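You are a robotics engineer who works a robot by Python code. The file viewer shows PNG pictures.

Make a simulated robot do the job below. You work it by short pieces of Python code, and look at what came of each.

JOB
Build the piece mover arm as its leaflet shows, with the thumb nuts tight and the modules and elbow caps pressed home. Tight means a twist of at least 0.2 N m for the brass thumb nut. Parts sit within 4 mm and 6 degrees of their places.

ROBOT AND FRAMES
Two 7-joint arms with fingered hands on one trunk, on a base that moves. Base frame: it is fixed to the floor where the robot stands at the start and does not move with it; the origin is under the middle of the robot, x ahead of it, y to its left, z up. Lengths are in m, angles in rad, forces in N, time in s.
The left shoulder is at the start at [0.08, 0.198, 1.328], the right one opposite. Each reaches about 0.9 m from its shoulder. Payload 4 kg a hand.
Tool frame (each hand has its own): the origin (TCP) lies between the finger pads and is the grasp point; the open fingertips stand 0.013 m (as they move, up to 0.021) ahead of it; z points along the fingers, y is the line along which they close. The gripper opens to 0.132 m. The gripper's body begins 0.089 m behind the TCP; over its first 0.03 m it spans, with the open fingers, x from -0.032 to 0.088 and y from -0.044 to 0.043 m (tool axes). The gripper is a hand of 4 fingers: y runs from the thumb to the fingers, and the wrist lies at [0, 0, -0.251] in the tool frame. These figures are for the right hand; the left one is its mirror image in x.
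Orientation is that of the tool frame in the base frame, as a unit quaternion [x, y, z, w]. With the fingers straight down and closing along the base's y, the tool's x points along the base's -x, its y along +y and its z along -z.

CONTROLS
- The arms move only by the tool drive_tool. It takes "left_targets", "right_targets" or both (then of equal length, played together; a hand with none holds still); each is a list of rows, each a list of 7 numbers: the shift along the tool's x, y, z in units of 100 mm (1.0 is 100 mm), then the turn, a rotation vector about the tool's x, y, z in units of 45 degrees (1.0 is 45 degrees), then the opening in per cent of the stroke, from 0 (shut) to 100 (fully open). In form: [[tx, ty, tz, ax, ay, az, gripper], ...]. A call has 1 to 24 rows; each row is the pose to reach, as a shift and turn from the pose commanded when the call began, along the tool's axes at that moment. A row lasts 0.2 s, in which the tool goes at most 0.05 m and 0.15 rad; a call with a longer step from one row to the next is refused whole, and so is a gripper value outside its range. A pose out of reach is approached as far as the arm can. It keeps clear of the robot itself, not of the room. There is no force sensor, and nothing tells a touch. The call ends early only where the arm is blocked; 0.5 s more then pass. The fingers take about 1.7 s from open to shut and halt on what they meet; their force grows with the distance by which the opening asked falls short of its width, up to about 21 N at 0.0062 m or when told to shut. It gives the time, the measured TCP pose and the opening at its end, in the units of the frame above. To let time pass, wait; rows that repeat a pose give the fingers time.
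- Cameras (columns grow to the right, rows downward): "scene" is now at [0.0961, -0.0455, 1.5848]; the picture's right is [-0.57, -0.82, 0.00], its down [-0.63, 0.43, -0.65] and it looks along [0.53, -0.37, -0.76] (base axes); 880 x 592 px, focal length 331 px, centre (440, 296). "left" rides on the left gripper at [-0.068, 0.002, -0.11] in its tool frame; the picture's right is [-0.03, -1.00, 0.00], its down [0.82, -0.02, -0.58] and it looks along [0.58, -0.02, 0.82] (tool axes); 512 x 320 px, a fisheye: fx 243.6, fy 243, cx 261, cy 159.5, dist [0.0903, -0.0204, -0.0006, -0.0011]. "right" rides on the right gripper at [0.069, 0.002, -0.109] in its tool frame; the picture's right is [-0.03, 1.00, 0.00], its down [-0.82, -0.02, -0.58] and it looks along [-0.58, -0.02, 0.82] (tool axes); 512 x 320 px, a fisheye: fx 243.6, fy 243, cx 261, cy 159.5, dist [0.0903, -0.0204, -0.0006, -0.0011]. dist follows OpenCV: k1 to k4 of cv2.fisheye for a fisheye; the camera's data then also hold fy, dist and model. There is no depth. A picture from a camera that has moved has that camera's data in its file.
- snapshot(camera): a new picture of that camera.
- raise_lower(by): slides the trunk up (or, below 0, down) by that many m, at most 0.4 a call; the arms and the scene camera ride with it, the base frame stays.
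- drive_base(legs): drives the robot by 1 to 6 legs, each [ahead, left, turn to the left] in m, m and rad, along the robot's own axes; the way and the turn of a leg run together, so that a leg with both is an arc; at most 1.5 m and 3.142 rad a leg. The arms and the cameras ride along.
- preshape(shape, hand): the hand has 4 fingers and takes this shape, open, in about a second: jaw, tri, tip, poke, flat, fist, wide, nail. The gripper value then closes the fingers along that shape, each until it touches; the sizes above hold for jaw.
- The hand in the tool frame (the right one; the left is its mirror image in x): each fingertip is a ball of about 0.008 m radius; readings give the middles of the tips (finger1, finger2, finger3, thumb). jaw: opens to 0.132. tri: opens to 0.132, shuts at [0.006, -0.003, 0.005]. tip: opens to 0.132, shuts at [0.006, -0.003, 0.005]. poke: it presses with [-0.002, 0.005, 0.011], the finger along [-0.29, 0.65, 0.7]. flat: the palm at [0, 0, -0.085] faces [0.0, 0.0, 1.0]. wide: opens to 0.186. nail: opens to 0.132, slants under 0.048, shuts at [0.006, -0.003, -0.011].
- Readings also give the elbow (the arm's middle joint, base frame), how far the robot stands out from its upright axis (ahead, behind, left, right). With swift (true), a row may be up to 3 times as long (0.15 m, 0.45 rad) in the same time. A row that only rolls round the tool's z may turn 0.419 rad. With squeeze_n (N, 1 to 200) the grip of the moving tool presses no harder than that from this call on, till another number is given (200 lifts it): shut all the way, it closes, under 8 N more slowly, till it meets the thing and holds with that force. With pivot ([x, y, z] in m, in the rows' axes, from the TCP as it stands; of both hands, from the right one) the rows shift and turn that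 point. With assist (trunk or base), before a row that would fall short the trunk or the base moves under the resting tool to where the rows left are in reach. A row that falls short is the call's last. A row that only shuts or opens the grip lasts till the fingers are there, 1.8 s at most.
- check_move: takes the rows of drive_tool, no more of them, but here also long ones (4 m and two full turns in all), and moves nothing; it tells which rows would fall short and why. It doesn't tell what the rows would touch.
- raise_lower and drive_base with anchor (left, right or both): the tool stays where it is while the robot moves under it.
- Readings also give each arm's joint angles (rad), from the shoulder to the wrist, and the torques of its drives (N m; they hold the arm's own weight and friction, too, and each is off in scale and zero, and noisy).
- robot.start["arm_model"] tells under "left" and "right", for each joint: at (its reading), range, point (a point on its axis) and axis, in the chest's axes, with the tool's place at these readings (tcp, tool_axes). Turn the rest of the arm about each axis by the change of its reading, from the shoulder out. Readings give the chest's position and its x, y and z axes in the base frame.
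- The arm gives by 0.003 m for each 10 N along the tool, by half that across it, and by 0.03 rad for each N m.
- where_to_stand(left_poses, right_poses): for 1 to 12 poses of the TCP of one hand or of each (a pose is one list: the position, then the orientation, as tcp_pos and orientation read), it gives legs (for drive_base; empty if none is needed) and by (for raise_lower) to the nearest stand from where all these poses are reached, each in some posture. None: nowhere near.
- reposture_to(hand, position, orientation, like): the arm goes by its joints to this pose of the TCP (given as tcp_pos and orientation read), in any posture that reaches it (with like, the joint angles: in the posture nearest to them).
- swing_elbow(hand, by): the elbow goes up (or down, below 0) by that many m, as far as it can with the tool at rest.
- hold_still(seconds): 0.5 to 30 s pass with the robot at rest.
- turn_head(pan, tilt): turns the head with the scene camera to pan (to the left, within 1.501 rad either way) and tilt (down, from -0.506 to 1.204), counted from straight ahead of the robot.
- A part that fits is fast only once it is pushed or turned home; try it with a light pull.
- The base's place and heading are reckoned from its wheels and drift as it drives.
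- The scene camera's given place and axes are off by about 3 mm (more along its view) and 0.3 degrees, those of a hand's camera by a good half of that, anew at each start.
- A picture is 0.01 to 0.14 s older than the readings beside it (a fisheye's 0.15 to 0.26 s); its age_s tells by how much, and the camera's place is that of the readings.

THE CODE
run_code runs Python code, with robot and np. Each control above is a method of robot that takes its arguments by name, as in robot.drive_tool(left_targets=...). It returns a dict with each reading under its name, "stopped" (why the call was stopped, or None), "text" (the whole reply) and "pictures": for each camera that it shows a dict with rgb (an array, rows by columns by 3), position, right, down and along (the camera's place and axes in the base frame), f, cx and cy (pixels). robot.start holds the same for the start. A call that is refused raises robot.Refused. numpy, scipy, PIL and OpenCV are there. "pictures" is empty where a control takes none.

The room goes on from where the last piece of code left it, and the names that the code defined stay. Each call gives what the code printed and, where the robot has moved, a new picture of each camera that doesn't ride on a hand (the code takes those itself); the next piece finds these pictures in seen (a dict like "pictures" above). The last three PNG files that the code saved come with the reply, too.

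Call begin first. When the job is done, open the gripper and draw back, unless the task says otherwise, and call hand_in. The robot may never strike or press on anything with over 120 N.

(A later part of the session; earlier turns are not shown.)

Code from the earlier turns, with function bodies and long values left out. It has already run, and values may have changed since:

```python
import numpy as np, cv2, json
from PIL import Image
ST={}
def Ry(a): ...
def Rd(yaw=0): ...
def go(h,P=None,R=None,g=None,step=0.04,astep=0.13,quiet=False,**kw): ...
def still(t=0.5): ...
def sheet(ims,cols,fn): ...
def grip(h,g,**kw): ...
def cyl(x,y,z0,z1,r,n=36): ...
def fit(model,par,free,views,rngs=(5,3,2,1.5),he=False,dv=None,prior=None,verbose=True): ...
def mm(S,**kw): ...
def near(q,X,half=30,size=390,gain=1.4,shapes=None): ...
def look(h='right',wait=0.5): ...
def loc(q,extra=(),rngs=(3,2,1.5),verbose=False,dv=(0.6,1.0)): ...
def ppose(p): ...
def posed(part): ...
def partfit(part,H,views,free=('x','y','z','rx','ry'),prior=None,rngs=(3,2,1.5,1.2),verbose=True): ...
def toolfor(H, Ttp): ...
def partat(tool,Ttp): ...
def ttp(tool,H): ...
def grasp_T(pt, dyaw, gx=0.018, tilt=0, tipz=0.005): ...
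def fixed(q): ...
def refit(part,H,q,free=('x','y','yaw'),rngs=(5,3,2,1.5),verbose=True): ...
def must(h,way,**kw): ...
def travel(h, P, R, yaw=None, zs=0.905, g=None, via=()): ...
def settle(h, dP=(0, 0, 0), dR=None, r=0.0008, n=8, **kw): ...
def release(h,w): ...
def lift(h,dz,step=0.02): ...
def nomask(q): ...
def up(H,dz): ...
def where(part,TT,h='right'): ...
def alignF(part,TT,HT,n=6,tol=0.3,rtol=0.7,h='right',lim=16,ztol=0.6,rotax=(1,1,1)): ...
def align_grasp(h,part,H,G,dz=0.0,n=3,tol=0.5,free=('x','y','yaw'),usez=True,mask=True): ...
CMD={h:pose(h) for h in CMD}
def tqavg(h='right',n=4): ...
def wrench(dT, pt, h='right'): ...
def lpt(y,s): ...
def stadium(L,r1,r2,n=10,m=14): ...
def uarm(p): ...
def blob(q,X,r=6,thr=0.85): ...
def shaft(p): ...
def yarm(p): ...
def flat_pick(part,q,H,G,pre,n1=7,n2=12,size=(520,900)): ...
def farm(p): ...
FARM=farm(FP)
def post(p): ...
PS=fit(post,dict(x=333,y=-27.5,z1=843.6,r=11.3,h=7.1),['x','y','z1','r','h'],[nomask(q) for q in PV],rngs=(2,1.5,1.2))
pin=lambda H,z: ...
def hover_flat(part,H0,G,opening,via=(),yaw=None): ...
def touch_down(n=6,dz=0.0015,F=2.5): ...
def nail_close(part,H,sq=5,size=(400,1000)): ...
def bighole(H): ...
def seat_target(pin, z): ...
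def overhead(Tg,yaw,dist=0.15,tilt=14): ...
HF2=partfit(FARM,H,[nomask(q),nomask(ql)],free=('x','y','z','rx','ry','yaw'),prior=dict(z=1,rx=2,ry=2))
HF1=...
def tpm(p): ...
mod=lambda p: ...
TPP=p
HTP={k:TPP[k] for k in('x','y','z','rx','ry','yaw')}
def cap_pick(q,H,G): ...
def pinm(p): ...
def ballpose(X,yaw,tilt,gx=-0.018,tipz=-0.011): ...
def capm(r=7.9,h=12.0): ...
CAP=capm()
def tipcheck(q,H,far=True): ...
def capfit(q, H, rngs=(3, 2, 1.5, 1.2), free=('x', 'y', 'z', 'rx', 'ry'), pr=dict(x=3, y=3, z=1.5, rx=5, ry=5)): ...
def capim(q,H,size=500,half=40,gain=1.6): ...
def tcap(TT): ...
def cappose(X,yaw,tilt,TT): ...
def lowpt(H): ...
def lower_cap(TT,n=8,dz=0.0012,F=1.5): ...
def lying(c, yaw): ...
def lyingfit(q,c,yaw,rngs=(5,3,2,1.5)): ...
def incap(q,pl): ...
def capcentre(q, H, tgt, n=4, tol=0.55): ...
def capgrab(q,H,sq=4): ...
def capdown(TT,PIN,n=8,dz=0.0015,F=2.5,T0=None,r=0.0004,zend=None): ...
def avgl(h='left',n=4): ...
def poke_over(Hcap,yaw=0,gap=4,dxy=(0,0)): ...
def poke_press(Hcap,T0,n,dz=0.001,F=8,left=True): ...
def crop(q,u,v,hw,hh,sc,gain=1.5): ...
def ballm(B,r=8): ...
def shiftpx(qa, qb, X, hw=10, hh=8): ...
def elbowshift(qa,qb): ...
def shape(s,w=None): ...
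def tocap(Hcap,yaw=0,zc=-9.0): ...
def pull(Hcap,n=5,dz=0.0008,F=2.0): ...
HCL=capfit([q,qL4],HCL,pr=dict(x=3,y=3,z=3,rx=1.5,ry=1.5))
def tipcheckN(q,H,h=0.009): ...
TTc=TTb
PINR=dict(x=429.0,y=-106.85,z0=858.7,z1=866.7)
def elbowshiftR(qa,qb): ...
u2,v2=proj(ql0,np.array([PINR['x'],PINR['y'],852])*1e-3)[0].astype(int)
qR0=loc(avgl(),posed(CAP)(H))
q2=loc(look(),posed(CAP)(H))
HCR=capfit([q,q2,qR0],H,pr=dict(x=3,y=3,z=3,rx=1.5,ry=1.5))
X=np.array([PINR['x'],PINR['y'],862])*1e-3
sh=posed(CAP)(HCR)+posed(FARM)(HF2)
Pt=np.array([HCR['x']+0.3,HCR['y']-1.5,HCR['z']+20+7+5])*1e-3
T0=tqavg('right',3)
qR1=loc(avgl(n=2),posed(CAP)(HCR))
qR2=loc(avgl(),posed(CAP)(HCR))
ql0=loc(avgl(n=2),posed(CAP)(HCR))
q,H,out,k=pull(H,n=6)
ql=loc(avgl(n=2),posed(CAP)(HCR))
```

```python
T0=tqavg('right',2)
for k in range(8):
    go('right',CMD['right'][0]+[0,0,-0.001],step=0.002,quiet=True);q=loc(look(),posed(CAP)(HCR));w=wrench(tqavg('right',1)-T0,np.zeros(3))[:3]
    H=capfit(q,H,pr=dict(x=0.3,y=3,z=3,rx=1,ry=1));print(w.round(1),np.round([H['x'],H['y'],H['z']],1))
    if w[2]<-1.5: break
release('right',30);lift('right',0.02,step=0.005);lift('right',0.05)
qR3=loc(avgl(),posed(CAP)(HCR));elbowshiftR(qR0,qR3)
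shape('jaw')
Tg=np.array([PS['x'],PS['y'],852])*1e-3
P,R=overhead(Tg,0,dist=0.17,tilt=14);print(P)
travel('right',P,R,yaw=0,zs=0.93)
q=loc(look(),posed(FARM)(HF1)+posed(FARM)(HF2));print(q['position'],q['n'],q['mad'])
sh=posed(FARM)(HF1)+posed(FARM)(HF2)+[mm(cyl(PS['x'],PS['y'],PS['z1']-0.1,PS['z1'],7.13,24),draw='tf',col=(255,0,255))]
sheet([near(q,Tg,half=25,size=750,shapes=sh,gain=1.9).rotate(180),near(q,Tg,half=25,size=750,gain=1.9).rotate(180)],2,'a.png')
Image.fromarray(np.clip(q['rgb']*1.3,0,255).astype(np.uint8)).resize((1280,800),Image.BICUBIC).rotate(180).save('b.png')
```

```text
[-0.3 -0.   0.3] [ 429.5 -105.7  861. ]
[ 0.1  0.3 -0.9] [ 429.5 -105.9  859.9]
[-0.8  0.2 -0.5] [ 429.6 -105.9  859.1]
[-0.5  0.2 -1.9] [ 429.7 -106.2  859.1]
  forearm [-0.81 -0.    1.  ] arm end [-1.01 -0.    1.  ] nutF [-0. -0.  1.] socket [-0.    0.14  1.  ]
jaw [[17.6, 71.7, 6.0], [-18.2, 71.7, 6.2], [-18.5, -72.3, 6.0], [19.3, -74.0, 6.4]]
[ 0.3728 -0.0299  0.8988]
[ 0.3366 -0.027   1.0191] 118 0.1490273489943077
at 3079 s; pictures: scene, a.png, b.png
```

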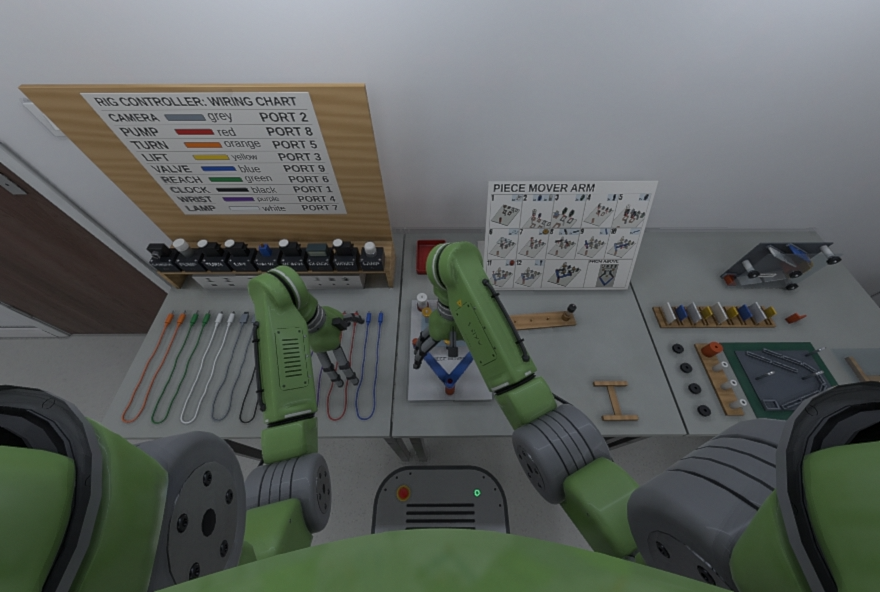

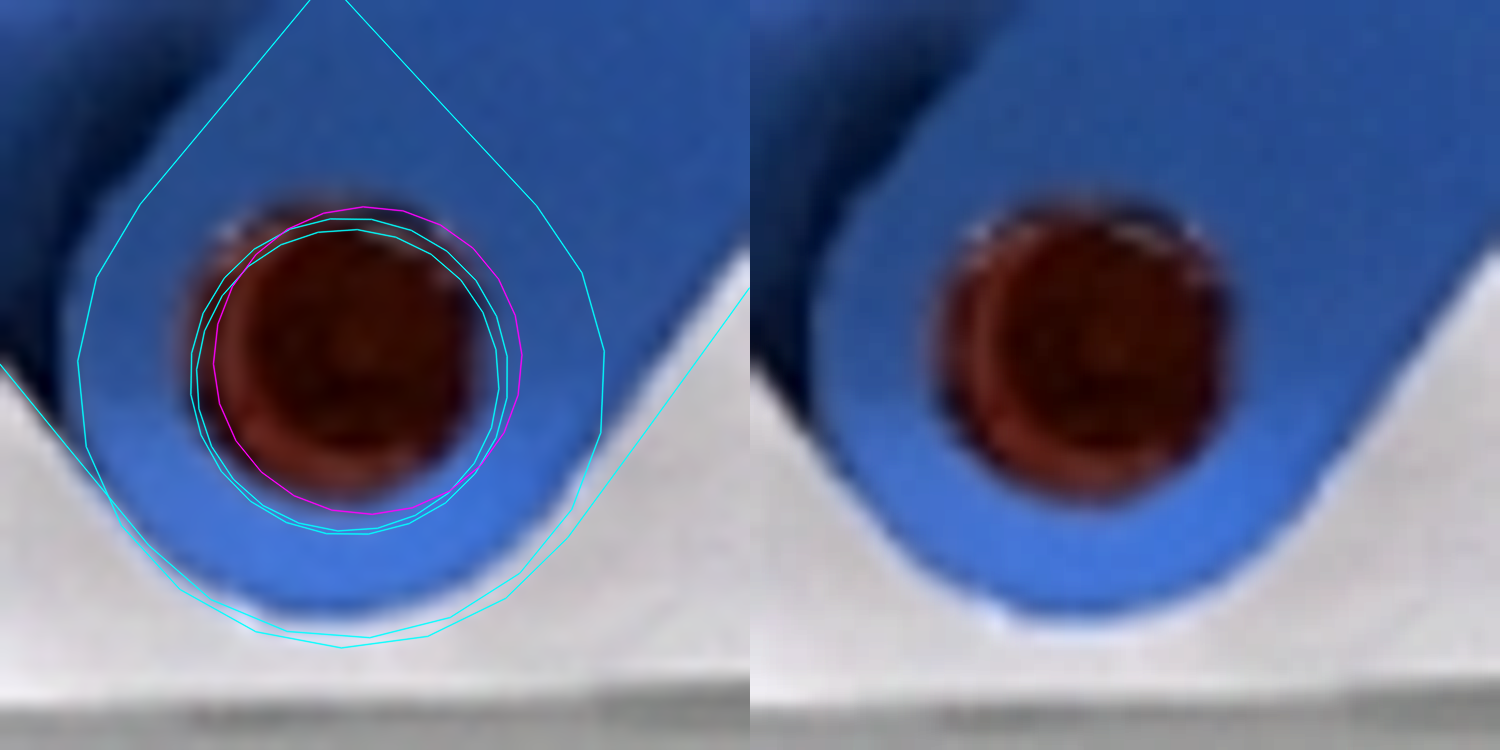

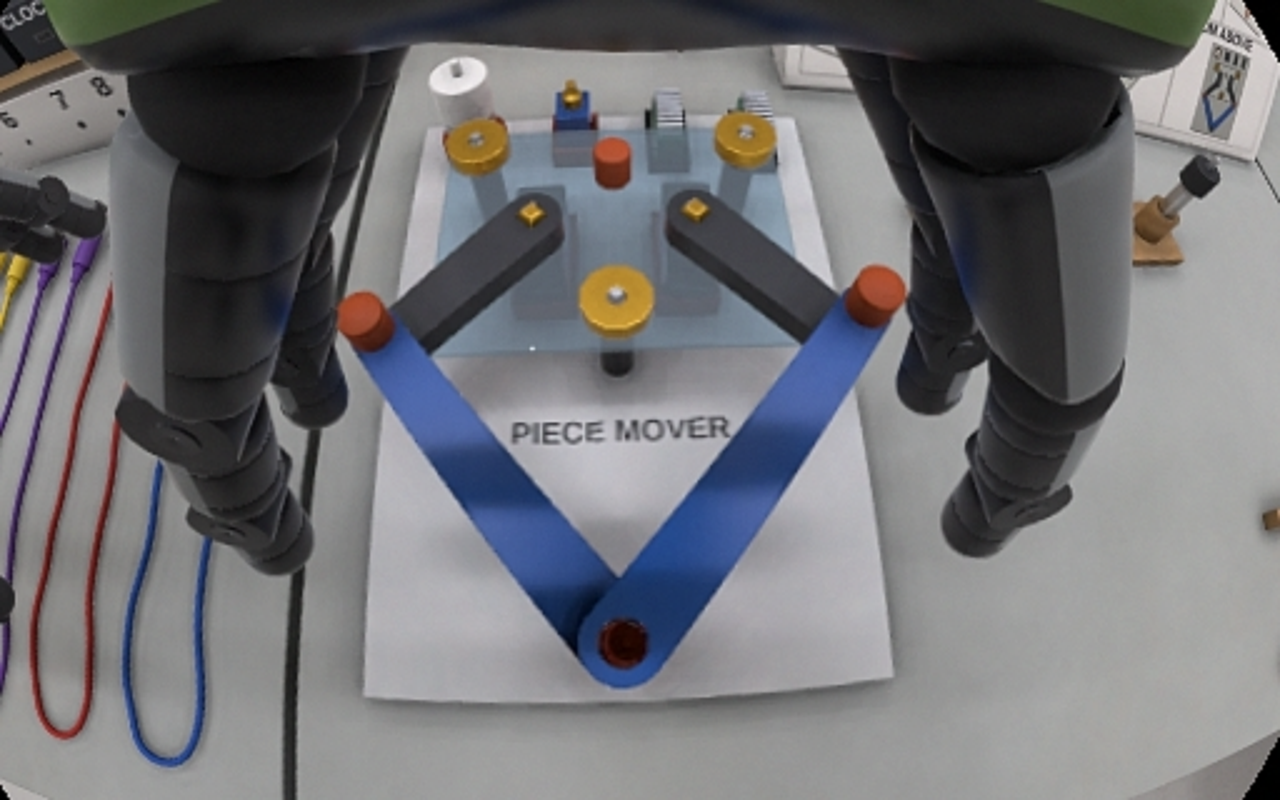

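```python
qo=q
ql=loc(avgl(n=2),posed(FARM)(HF1)+posed(FARM)(HF2))
print([{k:(v if not hasattr(v,'shape') else v.shape) for k,v in s.items()} for s in FARM])
HF2n=fit(posed(FARM),HF2,['x','y','yaw'],[qo],rngs=(3,2,1.5,1.2),prior=dict(x=3,y=3,yaw=3))
occ=[{k:v for k,v in dict(S,solid=True).items() if k!='feat'} for S in posed(FARM)(HF2n)]
HF1n=fit(lambda p:posed(FARM)(p)+occ,HF1,['x','y','yaw'],[qo],rngs=(3,2,1.5,1.2),prior=dict(x=3,y=3,yaw=3))
print(bighole(HF1n),bighole(HF2n),HF1n,HF2n,HCL,HCR,sep='\n')
sh=posed(FARM)(HF1n)+posed(FARM)(HF2n)+[mm(cyl(PS['x'],PS['y'],PS['z1']-0.1,PS['z1'],7.13,24),draw='tf',col=(255,0,255))]
sheet([near(qo,Tg,half=25,size=750,shapes=sh,gain=1.9).rotate(180),near(ql,Tg,half=25,size=750,shapes=sh).rotate(180)],2,'a.png')
print(TPP,HTP,PS)
```

```text
[{'V': (128, 3), 'n': 64, 'smooth': True, 'feat': 'blue+', 'thr': 6, 'mode': 'tbs', 'draw': 'tbsf'}, {'V': (40, 3), 'n': 20, 'smooth': True, 'feat': 'nb', 'thr': 8, 'mode': 'T'}, {'V': (48, 3), 'n': 24, 'smooth': True, 'feat': 'nb', 'thr': 8, 'mode': 'T'}]
n [76] mad 0.21 x=429.78(0.18) y=-105.87(0.18) yaw=140.20(0.12)
n [46] mad 0.13 x=427.44(0.37) y=51.12(0.32) yaw=-140.86(0.18)
[-2.461  -0.2675  0.7601]
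[0.7752 1.6429 9.0404]
{'x': np.float64(427.4430038983849), 'y': np.float64(51.1247440229111), 'z': np.float64(842.6010072687515), 'rx': np.float64(-0.1532187226834698), 'ry': np.float64(0.8673623658784567), 'yaw': np.float64(-140.85681012720474)}
{'x': np.float64(429.77872227851384), 'y': np.float64(-105.86824869616531), 'z': np.float64(851.0442905214954), 'rx': np.float64(1.23532554658039), 'ry': np.float64(-0.12498845838559136), 'yaw': np.float64(140.1997325060998)}
{'x': np.float64(429.24185877007505), 'y': np.float64(53.05898587836056), 'z': np.float64(851.0321816621752), 'rx': np.float64(-0.1980195328806593), 'ry': np.float64(1.1644234321527653), 'yaw': np.float64(0.027399686784265697)}
{'x': np.float64(428.10047943076324), 'y': np.float64(-106.25535273553865), 'z': np.float64(859.0640459729664), 'rx': np.float64(0.25256625421628953), 'ry': np.float64(0.5152898969299223), 'yaw': np.float64(-3.6649010765639574)}
{'x': np.float64(531.1814812846264), 'y': np.float64(-346.5893739842187), 'z': np.float64(833.0981772155488), 'rx': np.float64(-0.011565977040513912), 'ry': np.float64(0.33139815659280364), 'yaw': 0, 'hh': np.float64(14.499124858265368), 'rh': np.float64(9.815972708975398), 'ls': 22, 'rs': np.float64(6.065932261934292), 'hn': 9} {'x': np.float64(531.1814812846264), 'y': np.float64(-346.5893739842187), 'z': np.float64(833.0981772155488), 'rx': 0, 'ry': 0, 'yaw': 0} {'x': np.float64(332.96872759438304), 'y': np.float64(-27.511100572972385), 'z1': np.float64(843.5195030340229), 'r': np.float64(11.264497554718725), 'h': np.float64(7.132809624720968)}
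at 3080 s; pictures: scene, a.png
```

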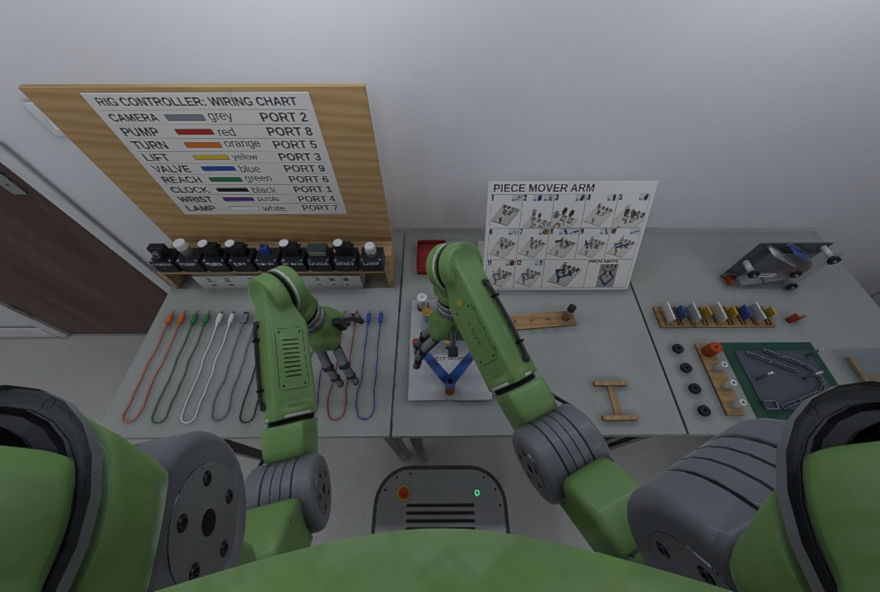

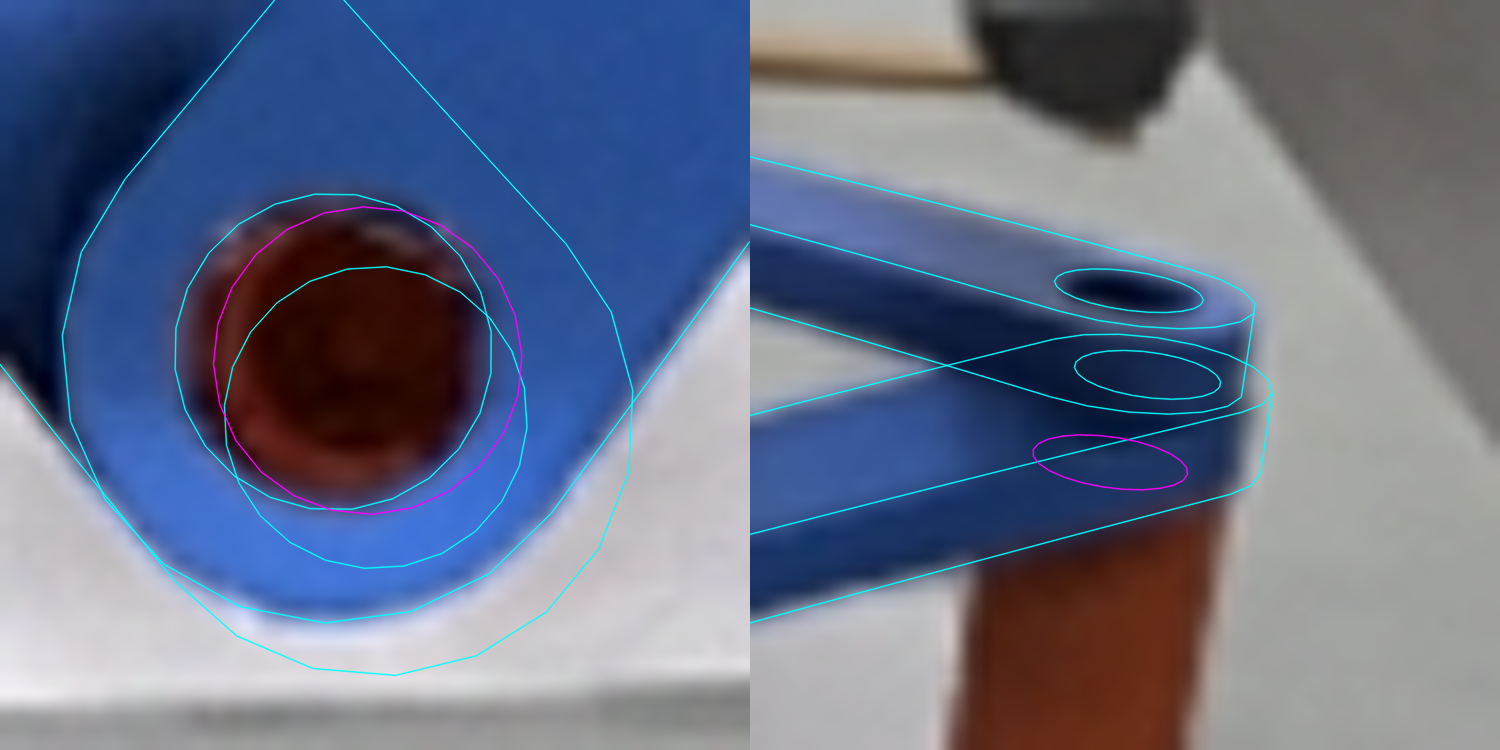

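```python
HF2=HF2n
HF1=fit(lambda p:posed(FARM)(p)+occ,dict(HF1,x=429.1,y=53.0),['yaw'],[qo],rngs=(3,2,1.5,1.2),prior=dict(yaw=3));print(bighole(HF1))
TPM=tpm(TPP)
travel('right',np.array([0.50,-0.33,0.95]),Rd(0),yaw=0,zs=0.95)
shape('nail',36)
GP=grasp_T([0,0,0.0075],0,0.018,-10,-0.011)
Pt,Rt=toolfor(HTP,GP);print(Pt)
must('right',[(Pt+[0,0,0.07],Rt,None),(Pt+[0,0,0.032],Rt,None)],step=0.015)
q=fixed(look());HTP=refit(TPM,HTP,nomask(q),free=('x','y'))
X=ppose(HTP)[0]
sheet([near(q,X,half=50,size=750,shapes=posed(TPM)(HTP),gain=1.6).rotate(180),near(q,X,half=50,size=750,gain=1.6).rotate(180)],2,'a.png')
```

```text
n [41] mad 0.26 yaw=-140.56(0.09)
[-0.3925  1.1048  0.7552]
nail [[17.2, 25.7, -11.9], [-17.6, 26.3, -10.8], [-17.6, -25.6, -11.5], [19.4, -26.4, -10.9]]
[ 0.5508 -0.3466  0.8329]
n [42] mad 0.25 x=530.77(0.15) y=-347.75(0.10)
at 3090 s; pictures: scene, a.png
```

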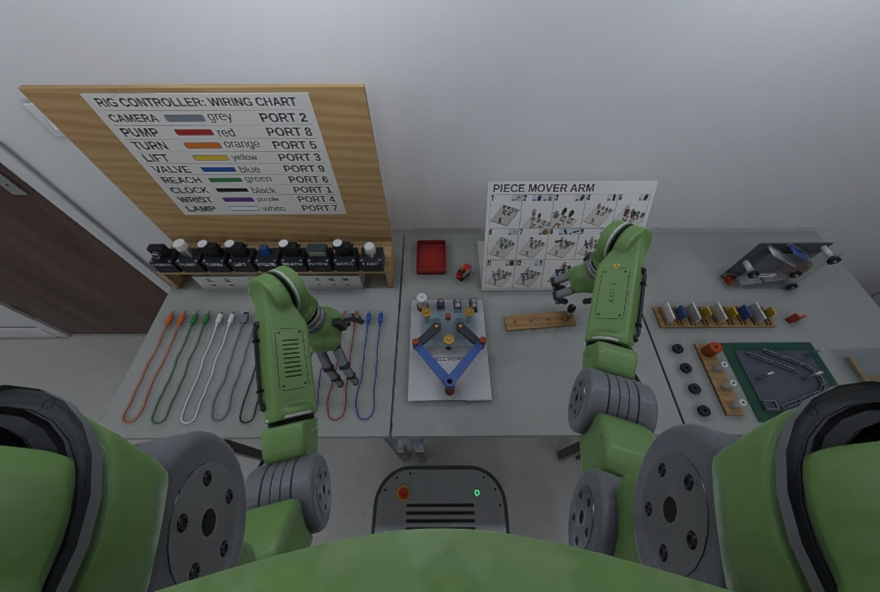

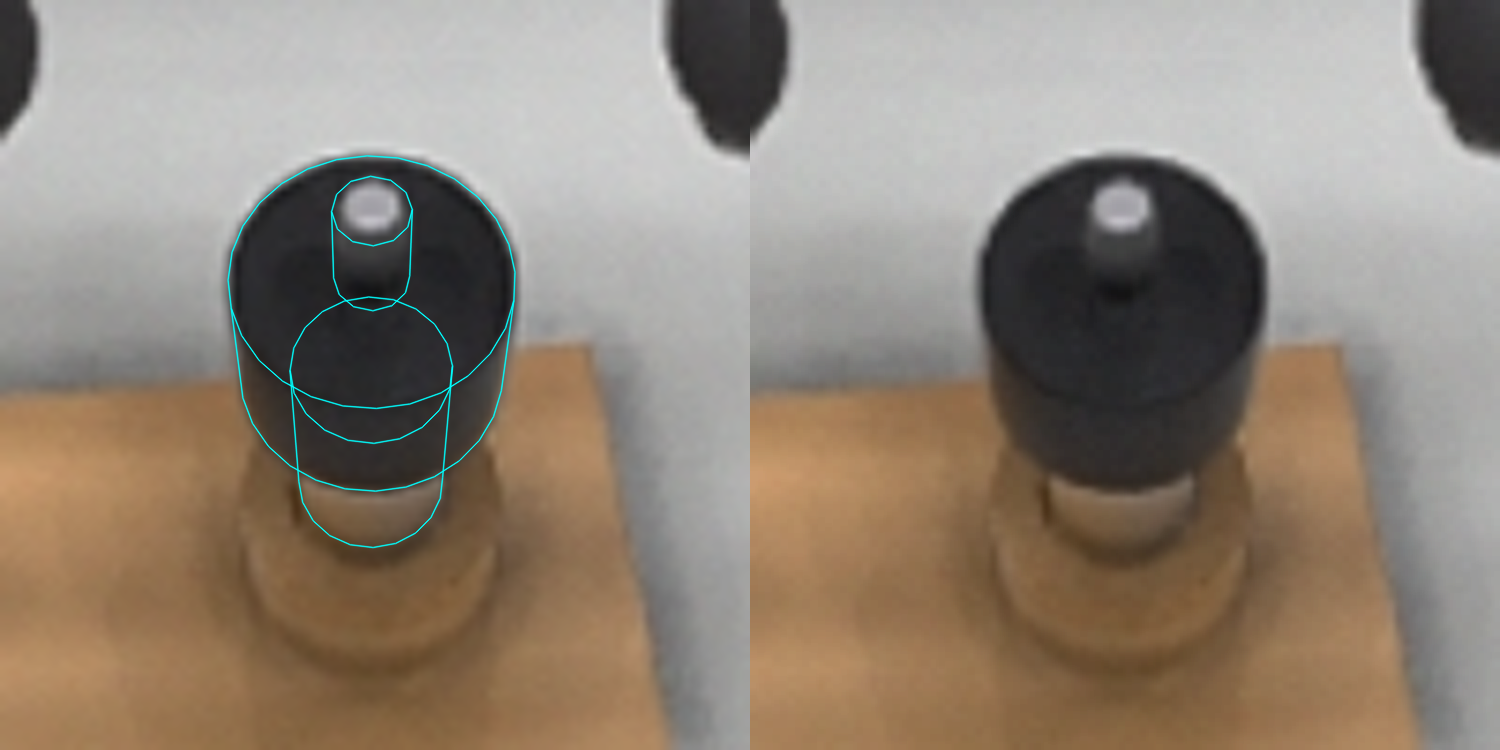

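```python
q,HTP=align_grasp('right',TPM,HTP,GP,dz=0.03,free=('x','y'),mask=False,tol=0.7,n=1)
go('right',CMD['right'][0]+[0,0,-0.029],step=0.006,quiet=True)
q,HTP=align_grasp('right',TPM,HTP,GP,dz=0.0,free=('x','y'),mask=False,tol=0.35,n=5)
def pincheck(q,H):
    tp=q['tips'];mid=(tp[0]+tp[3])/2;B=q['tool'][0]*1000+q['tool'][1]@mid;P,R=ppose(H);TT=ttp(q['tool'],H)
    print('tips mid in pin frame',(R.T@(B*1e-3-P)*1000).round(2),'origin in tool',(TT[0]*1000).round(2),'axis',TT[1][:,2].round(3),'w %.1f'%(q['w']*1000));return TT
pincheck(q,HTP)
H2=fit(posed(TPM),HTP,['x','y','z'],[nomask(q)],rngs=(2,1.5),prior=dict(x=5,y=5,z=5));pincheck(q,H2)
X=ppose(HTP)[0]
sheet([near(q,X,half=60,size=750,shapes=posed(TPM)(HTP),gain=1.8).rotate(180),near(q,X,half=60,size=750,gain=1.8).rotate(180)],2,'a.png')
```

```text
align [ 530.83 -347.71    0.  ] n 42 e [-1.39 -1.05 -3.71] rot [-0.4   0.12 -0.17]
  align [ 529.79 -347.42    0.  ] n 43 e [ 0.03 -0.9  -0.68] rot [-0.47  0.07 -0.2 ]
  align [ 530.37 -346.65    0.  ] n 51 e [ 0.1  -0.48 -1.84] rot [-0.45  0.1  -0.2 ]
  align [ 530.47 -346.17    0.  ] n 51 e [-0.68 -0.76 -0.36] rot [-0.42  0.17 -0.24]
  align [ 529.59 -346.69    0.  ] n 52 e [ 0.59 -0.01  0.1 ] rot [-0.43  0.14 -0.16]
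  align [ 530.49 -346.17    0.  ] n 50 e [-0.5  -0.28 -0.27] rot [-0.47  0.12 -0.17]
  align [ 530.49 -346.16    0.  ] n 50 e [-0.27  0.12 -0.47] rot [-0.47  0.12 -0.17]
tips mid in pin frame [-0.11 -0.6   8.26] origin in tool [19.64  0.18 -3.24] axis [-0.176  0.008 -0.984] w 35.4
n [53] mad 0.16 x=530.03(0.29) y=-346.14(0.06) z=833.86(0.42)
tips mid in pin frame [ 0.35 -0.62  7.5 ] origin in tool [19.96  0.21 -4.07] axis [-0.176  0.008 -0.984] w 35.4
at 3105 s; pictures: scene, a.png
```

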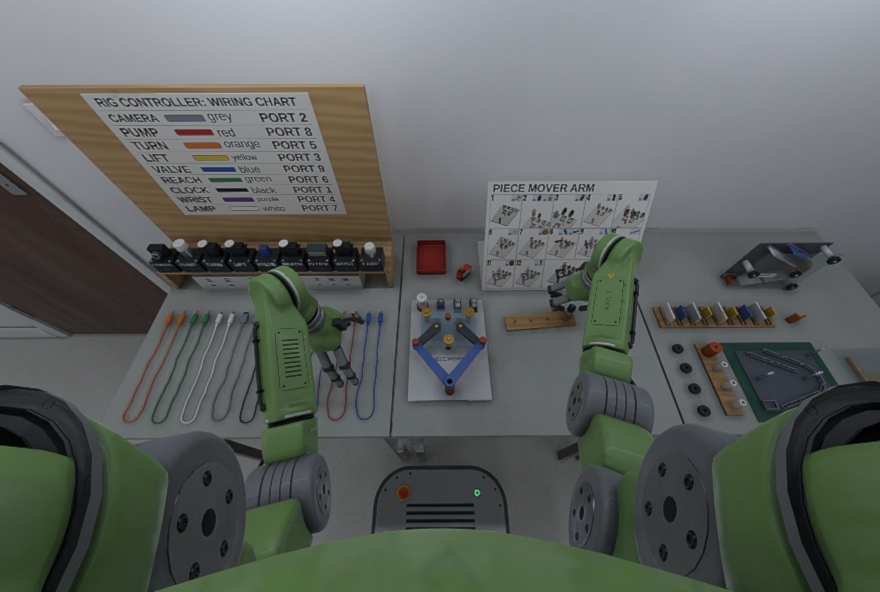

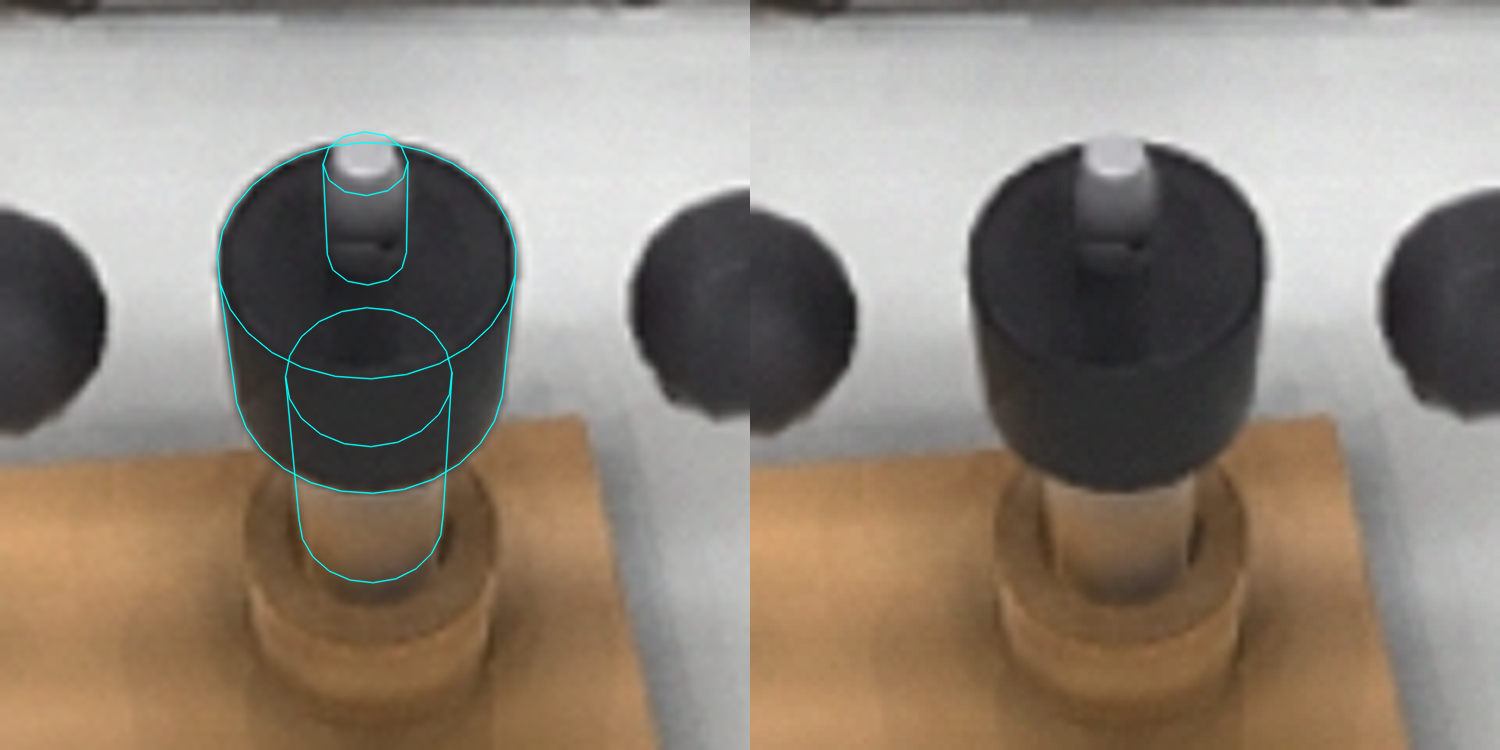

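```python
grip('right',0,squeeze_n=5);print(ST['right_grip_width'])
if ST['right_grip_width']>0.021: grip('right',0,squeeze_n=5);print(ST['right_grip_width'])
def pinim(q,H,size=500,half=60,ov=True): return near(q,ppose(H)[0]+[0,0,-0.008],half=half,size=size,shapes=posed(TPM)(H) if ov else None,gain=1.8).rotate(180)
q1=fixed(look());H1=refit(TPM,up(HTP,0.4),nomask(q1),free=('x','y'),rngs=(3,2,1.5));TT=pincheck(q1,H1);out=[pinim(q1,H1)];print(q1['tips'].round(1).tolist())
lift('right',0.008,step=0.003);qq=[q1]
for w in (0.5,4):
    q2=fixed(look('right',w));H2=partfit(TPM,partat(q2['tool'],TT),[nomask(q2)],free=('x','y','z'),prior=dict(x=0.5,z=2),verbose=False);TT2=pincheck(q2,H2);out.append(pinim(q2,partat(q2['tool'],TT)));qq.append(q2)
sheet(out,3,'a.png')
```

```text
0.0104
n [27] mad 0.19 x=530.40(0.14) y=-346.73(0.11)
tips mid in pin frame [-0.15 -0.07  6.93] origin in tool [19.62 -0.44 -3.75] axis [-0.176  0.008 -0.984] w 7.9
[[18.3, 15.3, -10.3], [-17.6, 5.8, -12.3], [-18.1, -5.7, -11.6], [18.8, -16.2, -10.9]]
tips mid in pin frame [ 0.31 -0.45  6.63] origin in tool [19.81 -0.15 -3.63] axis [-0.176  0.008 -0.984] w 7.2
tips mid in pin frame [ 0.3  -0.41  6.64] origin in tool [19.81 -0.2  -3.62] axis [-0.176  0.008 -0.984] w 7.2
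at 3112 s; pictures: scene, a.png
```

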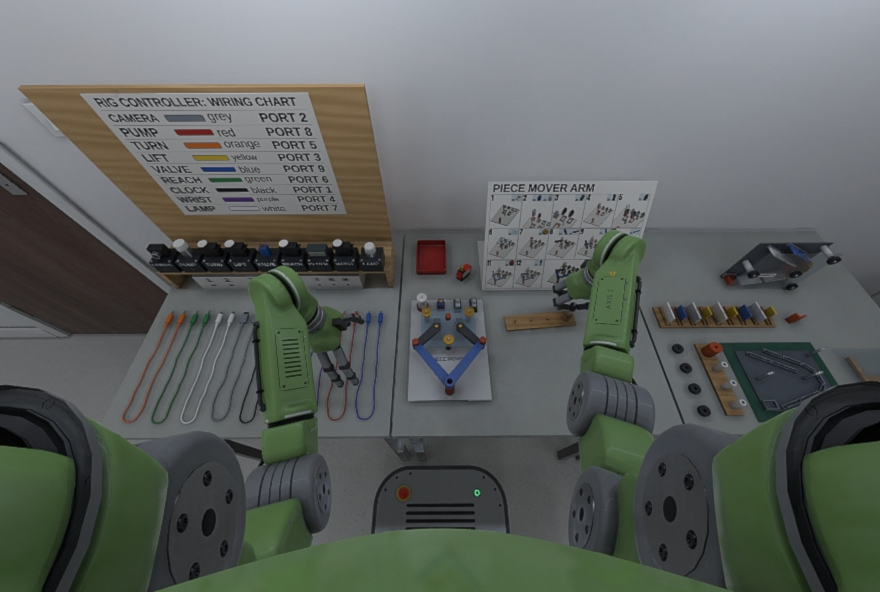

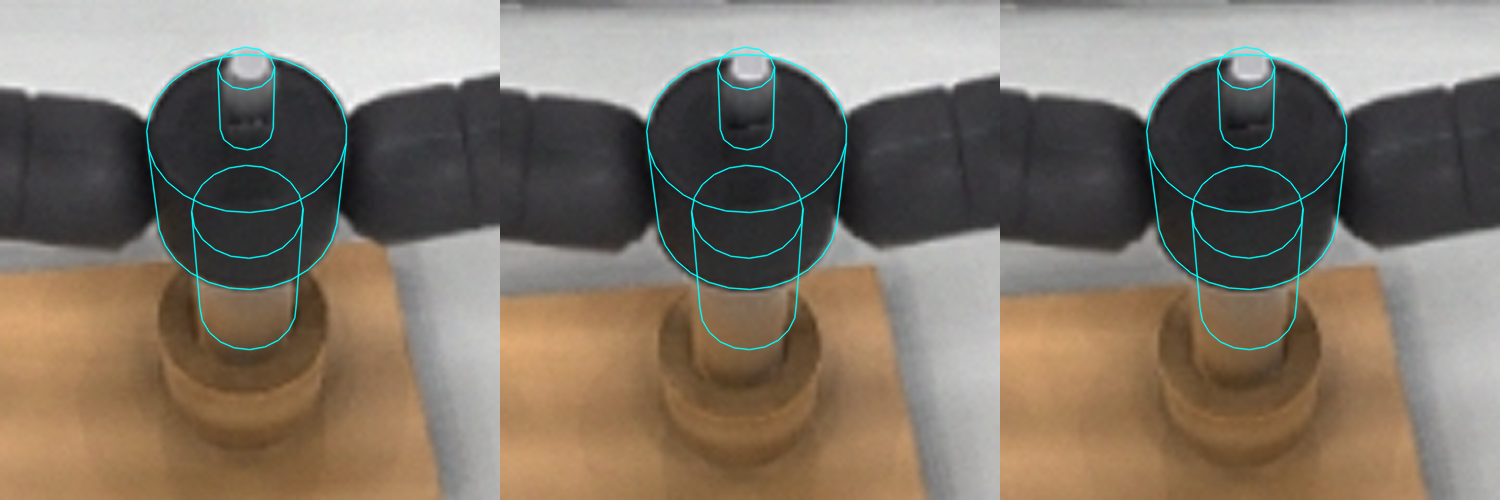

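```python
TTp=TT2
go('right',CMD['right'][0]+[0,0.0005,0.03],step=0.004,quiet=True)
q=fixed(look());H=partat(q['tool'],TTp);print(H)
sheet([pinim(q,H,750,ov=True),pinim(q,H,750,ov=False)],2,'a.png')
ql=loc(avgl(n=2),[]);near(ql,ppose(H)[0]+[0,0,-0.02],half=25,size=750,shapes=posed(TPM)(H)).rotate(180).save('b.png')
```

```text
{'x': np.float64(529.6532137404822), 'y': np.float64(-347.8963282958406), 'z': np.float64(871.008719573511), 'rx': np.float64(-0.015721582619262923), 'ry': np.float64(-0.018559314069114166), 'yaw': np.float64(0.04485076264789448)}
at 3116 s; pictures: scene, a.png, b.png
```

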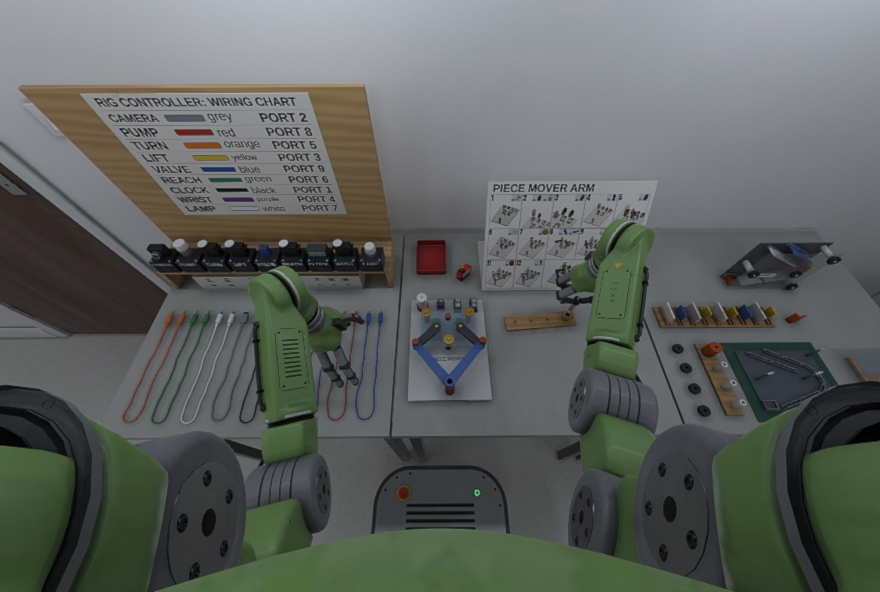

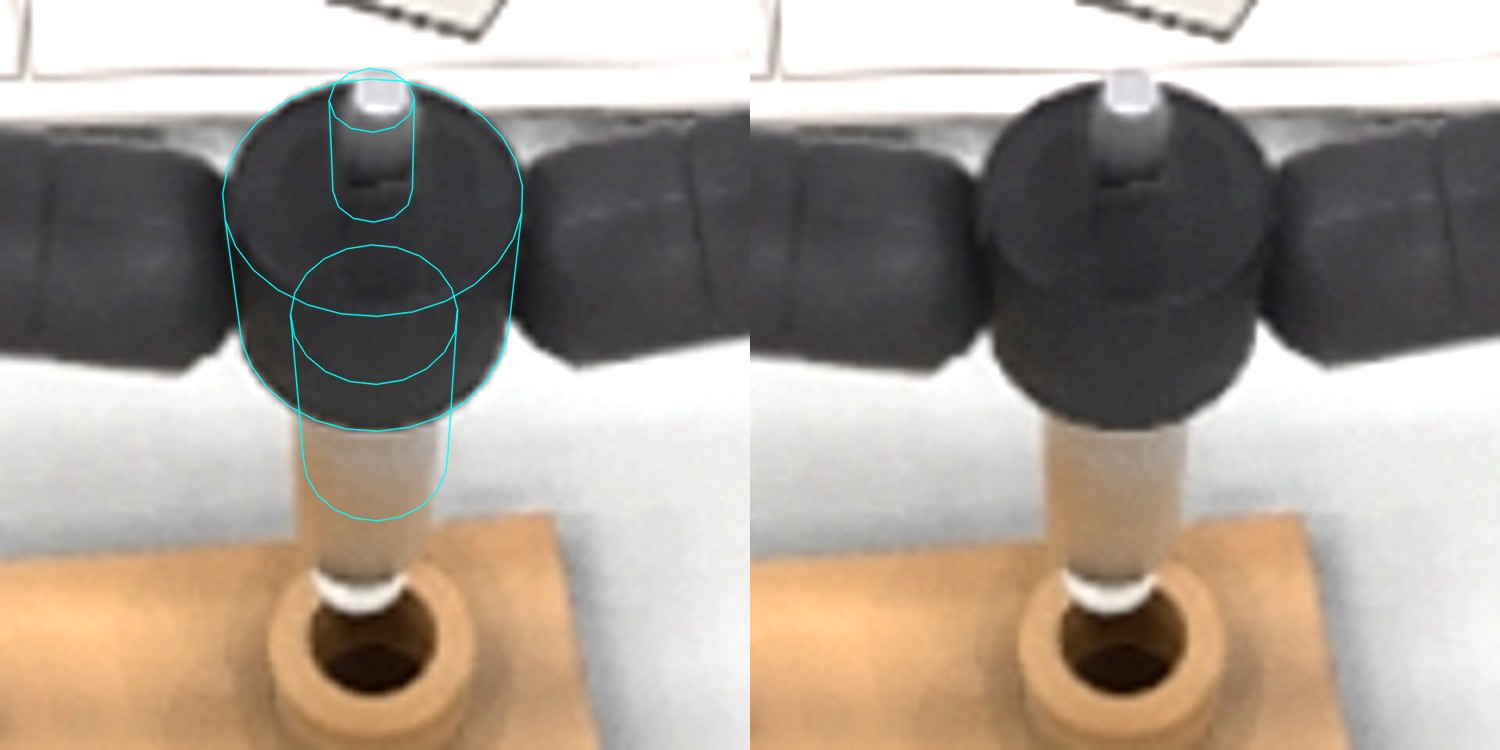

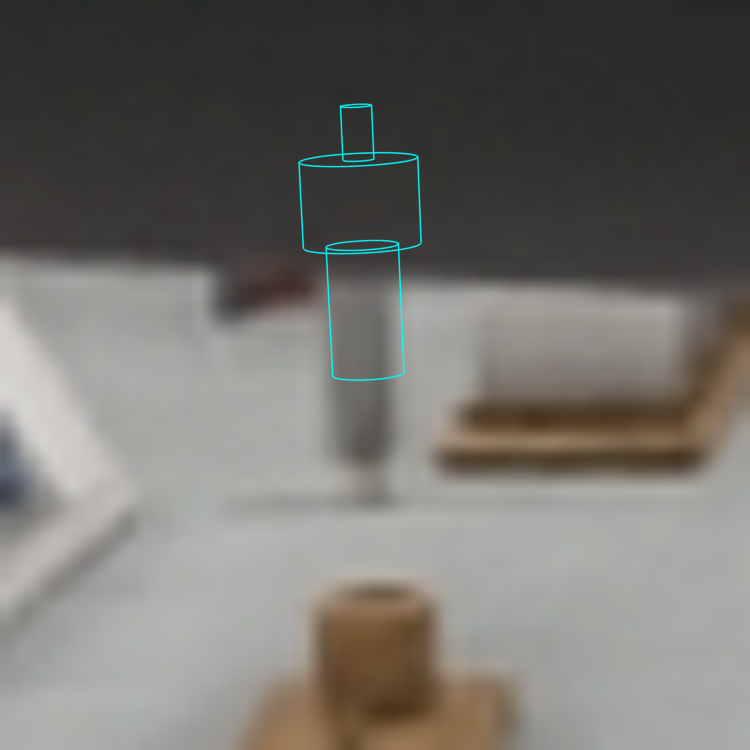

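```python
R=CMD['right'][1];P=CMD['right'][0]
HT=dict(x=PS['x']+0.3,y=PS['y']+1.3,z=920,rx=0,ry=0,yaw=0);Pt,Rt=toolfor(HT,TTp);print(Pt)
must('right',[(np.array([0.50,-0.31,0.90]),R,None),(np.array([0.40,-0.22,0.925]),R,None),(np.array([Pt[0],-0.1,0.925]),Rt,None),(np.r_[Pt[:2],0.925],Rt,None)],step=0.016)
must('right',[(Pt,Rt,None)],step=0.006)
q,H=where(TPM,TTp);print(H,q['n'],q['mad'],ST['right_grip_width'])
ql=loc(avgl(n=3),posed(TPM)(H))
def tpm2(p):
    return [dict(mm(cyl(0,0,0,14.5,9.82,28),feat='dark',thr=12,mode='tbs',draw='tbsf'),solid=True),mm(cyl(0,0,-p['ls'],0,6.0,20),draw='tbsf'),mm(cyl(0,0,-p['lt'],-p['lt']+1,p['rt'],20),draw='tbsf',col=(255,0,255)),mm(cyl(0,0,14.5,23.5,2.6,12),draw='tbsf')]
TP2=dict(ls=37,lt=45,rt=5.2);TPM=tpm2(TP2)
sh=posed(TPM)(H)+posed(FARM)(HF2)
X=ppose(H)[0]
sheet([near(q,X+[0,0,-0.025],half=65,size=750,shapes=sh,gain=1.6).rotate(180),near(ql,X+[0,0,-0.05],half=28,size=750,shapes=sh).rotate(180)],2,'a.png')
sheet([near(q,X+[0,0,-0.025],half=65,size=750,gain=1.6).rotate(180),near(ql,X+[0,0,-0.05],half=28,size=750).rotate(180)],2,'b.png')
```

```text
[ 0.3534 -0.026   0.9199]
{'x': np.float64(334.7641316179897), 'y': np.float64(-24.488342144463047), 'z': np.float64(923.4572891366596), 'rx': np.float64(0.20959196967668353), 'ry': np.float64(-0.06606936205126585), 'yaw': np.float64(-0.000376149539950558)} 52 0.16508296289883767 0.0072
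at 3126 s; pictures: scene, a.png, b.png
```

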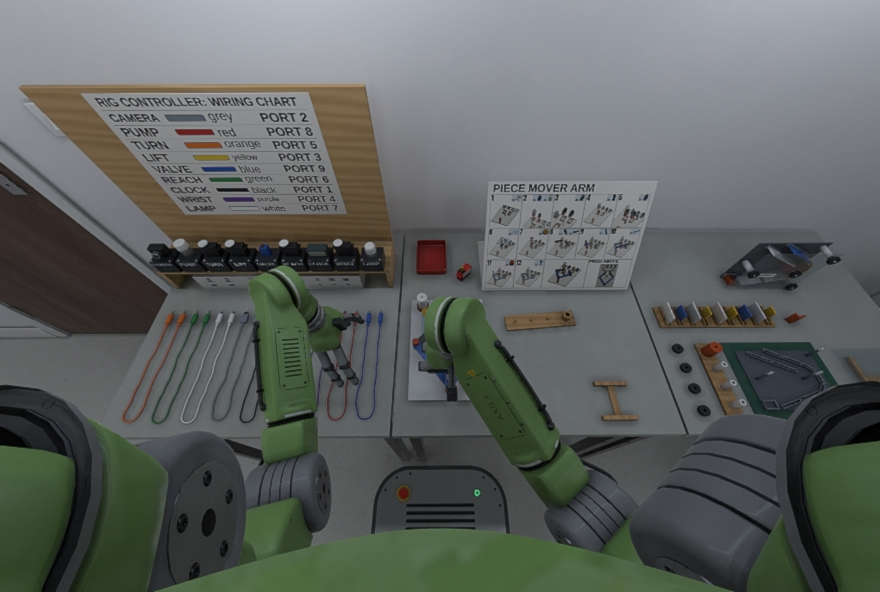

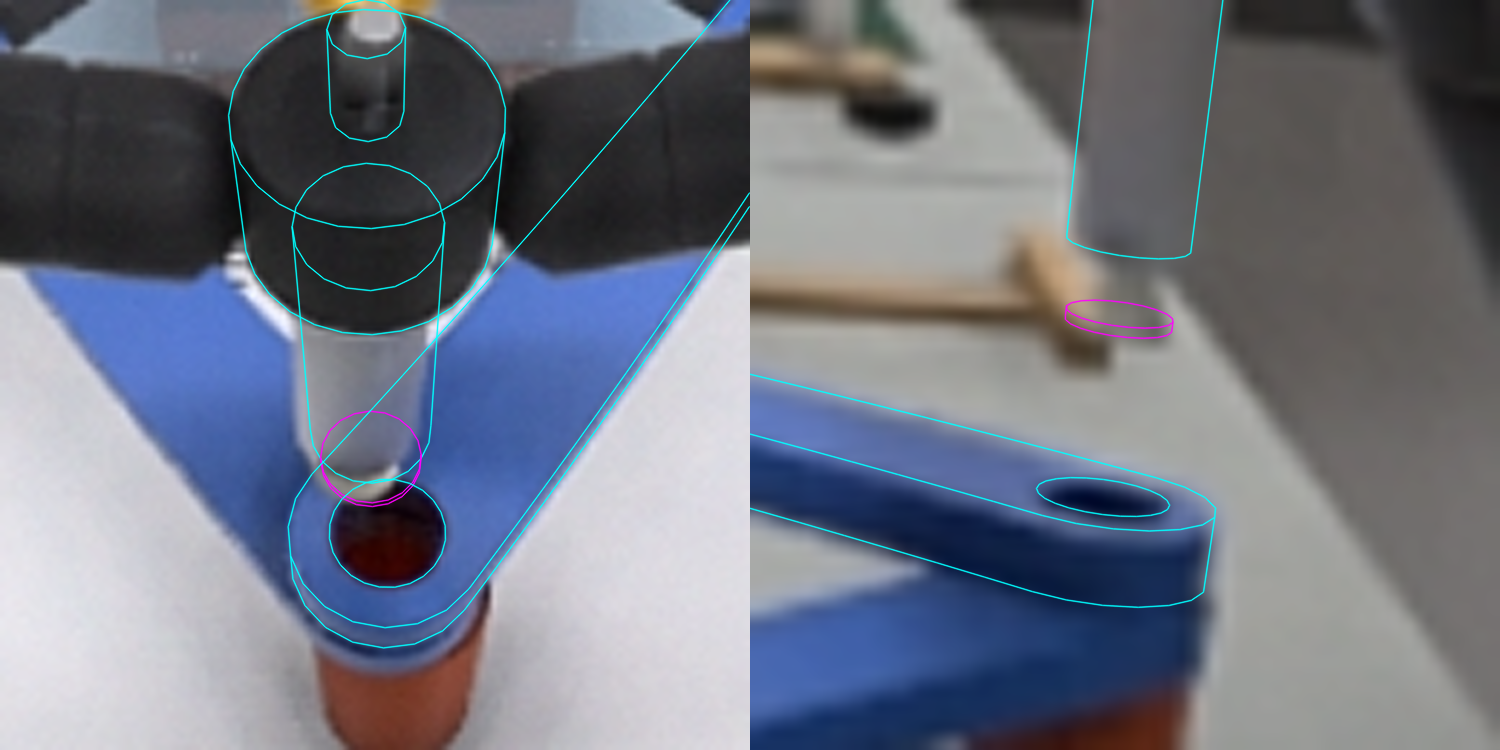

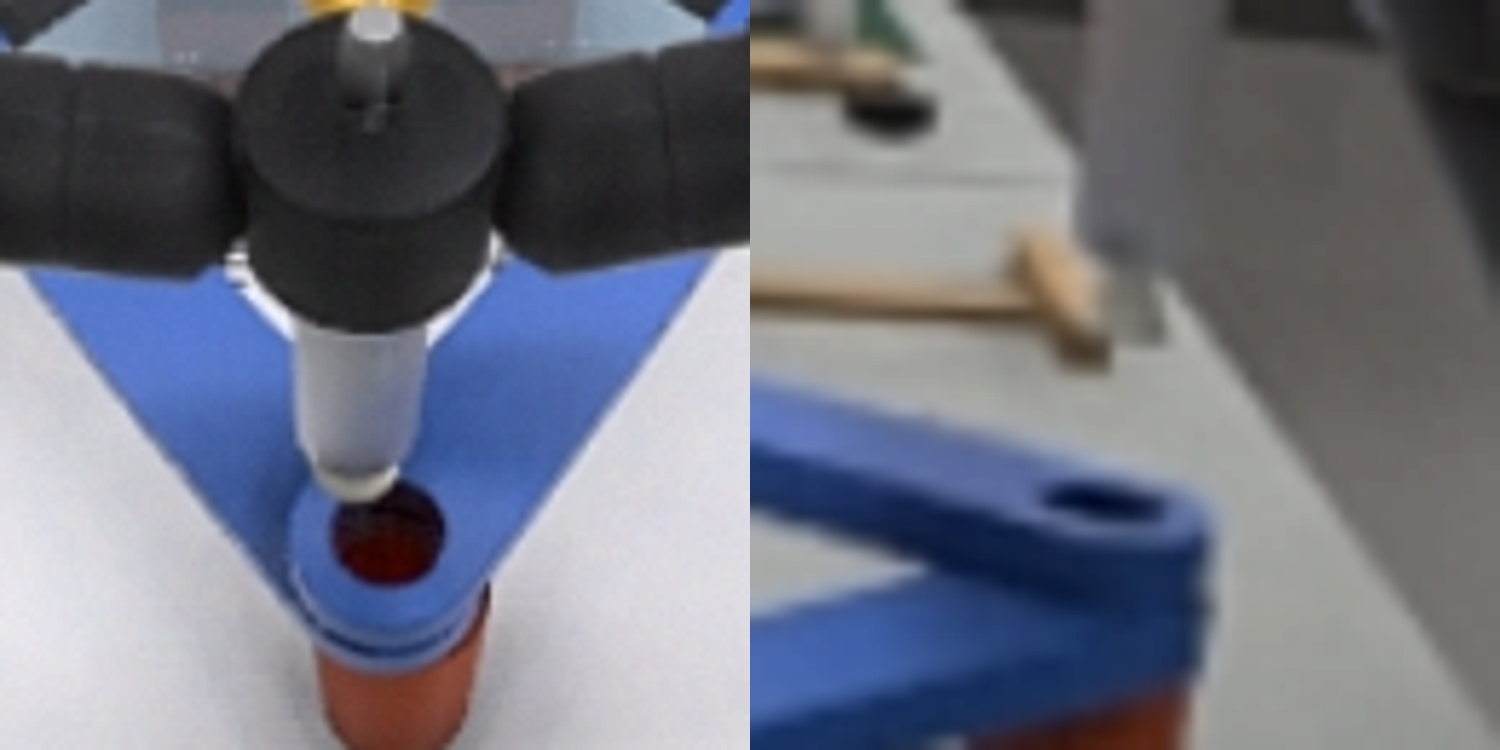

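```python
H=dict(H,rx=H['rx']+1.9,y=H['y']+0.3,x=H['x']-0.1);TP2=dict(ls=37,lt=45,rt=4.7);TPM=tpm2(TP2)
TTp=ttp(q['tool'],H)
def pinpics(q,ql,H,fn='a.png',raw=True):
    sh=posed(TPM)(H)+posed(FARM)(HF2);X=np.array([PS['x'],PS['y'],0])*1e-3
    ims=[near(q,X+[0,0,min(H['z']-25,880)*1e-3],half=55,size=700,shapes=sh,gain=1.6).rotate(180),near(ql,X+[0,0,0.865],half=26,size=700,shapes=sh).rotate(180)]
    if raw: ims+=[near(q,X+[0,0,min(H['z']-25,880)*1e-3],half=55,size=700,gain=1.6).rotate(180),near(ql,X+[0,0,0.865],half=26,size=700).rotate(180)]
    sheet(ims,2,fn)
HT=dict(x=PS['x']+0.5,y=PS['y']+1.5,z=909,rx=0,ry=0,yaw=0)
q,H=alignF(TPM,TTp,HT,n=6,tol=0.35,rotax=(1,1,0),rtol=0.5,ztol=1.0,lim=20)
ql=loc(avgl(n=3),posed(TPM)(H));pinpics(q,ql,H)
```

```text
e [ -1.23  -1.85 -14.43] rot [-2.11  0.07  0.  ] n 51 mad 0.18
  e [0.75 0.52 1.71] rot [-0.63 -0.05  0.  ] n 62 mad 0.26
  e [ 0.33  0.2  -0.62] rot [ 0.26 -0.13  0.  ] n 65 mad 0.19
at 3133 s; pictures: scene, a.png
```

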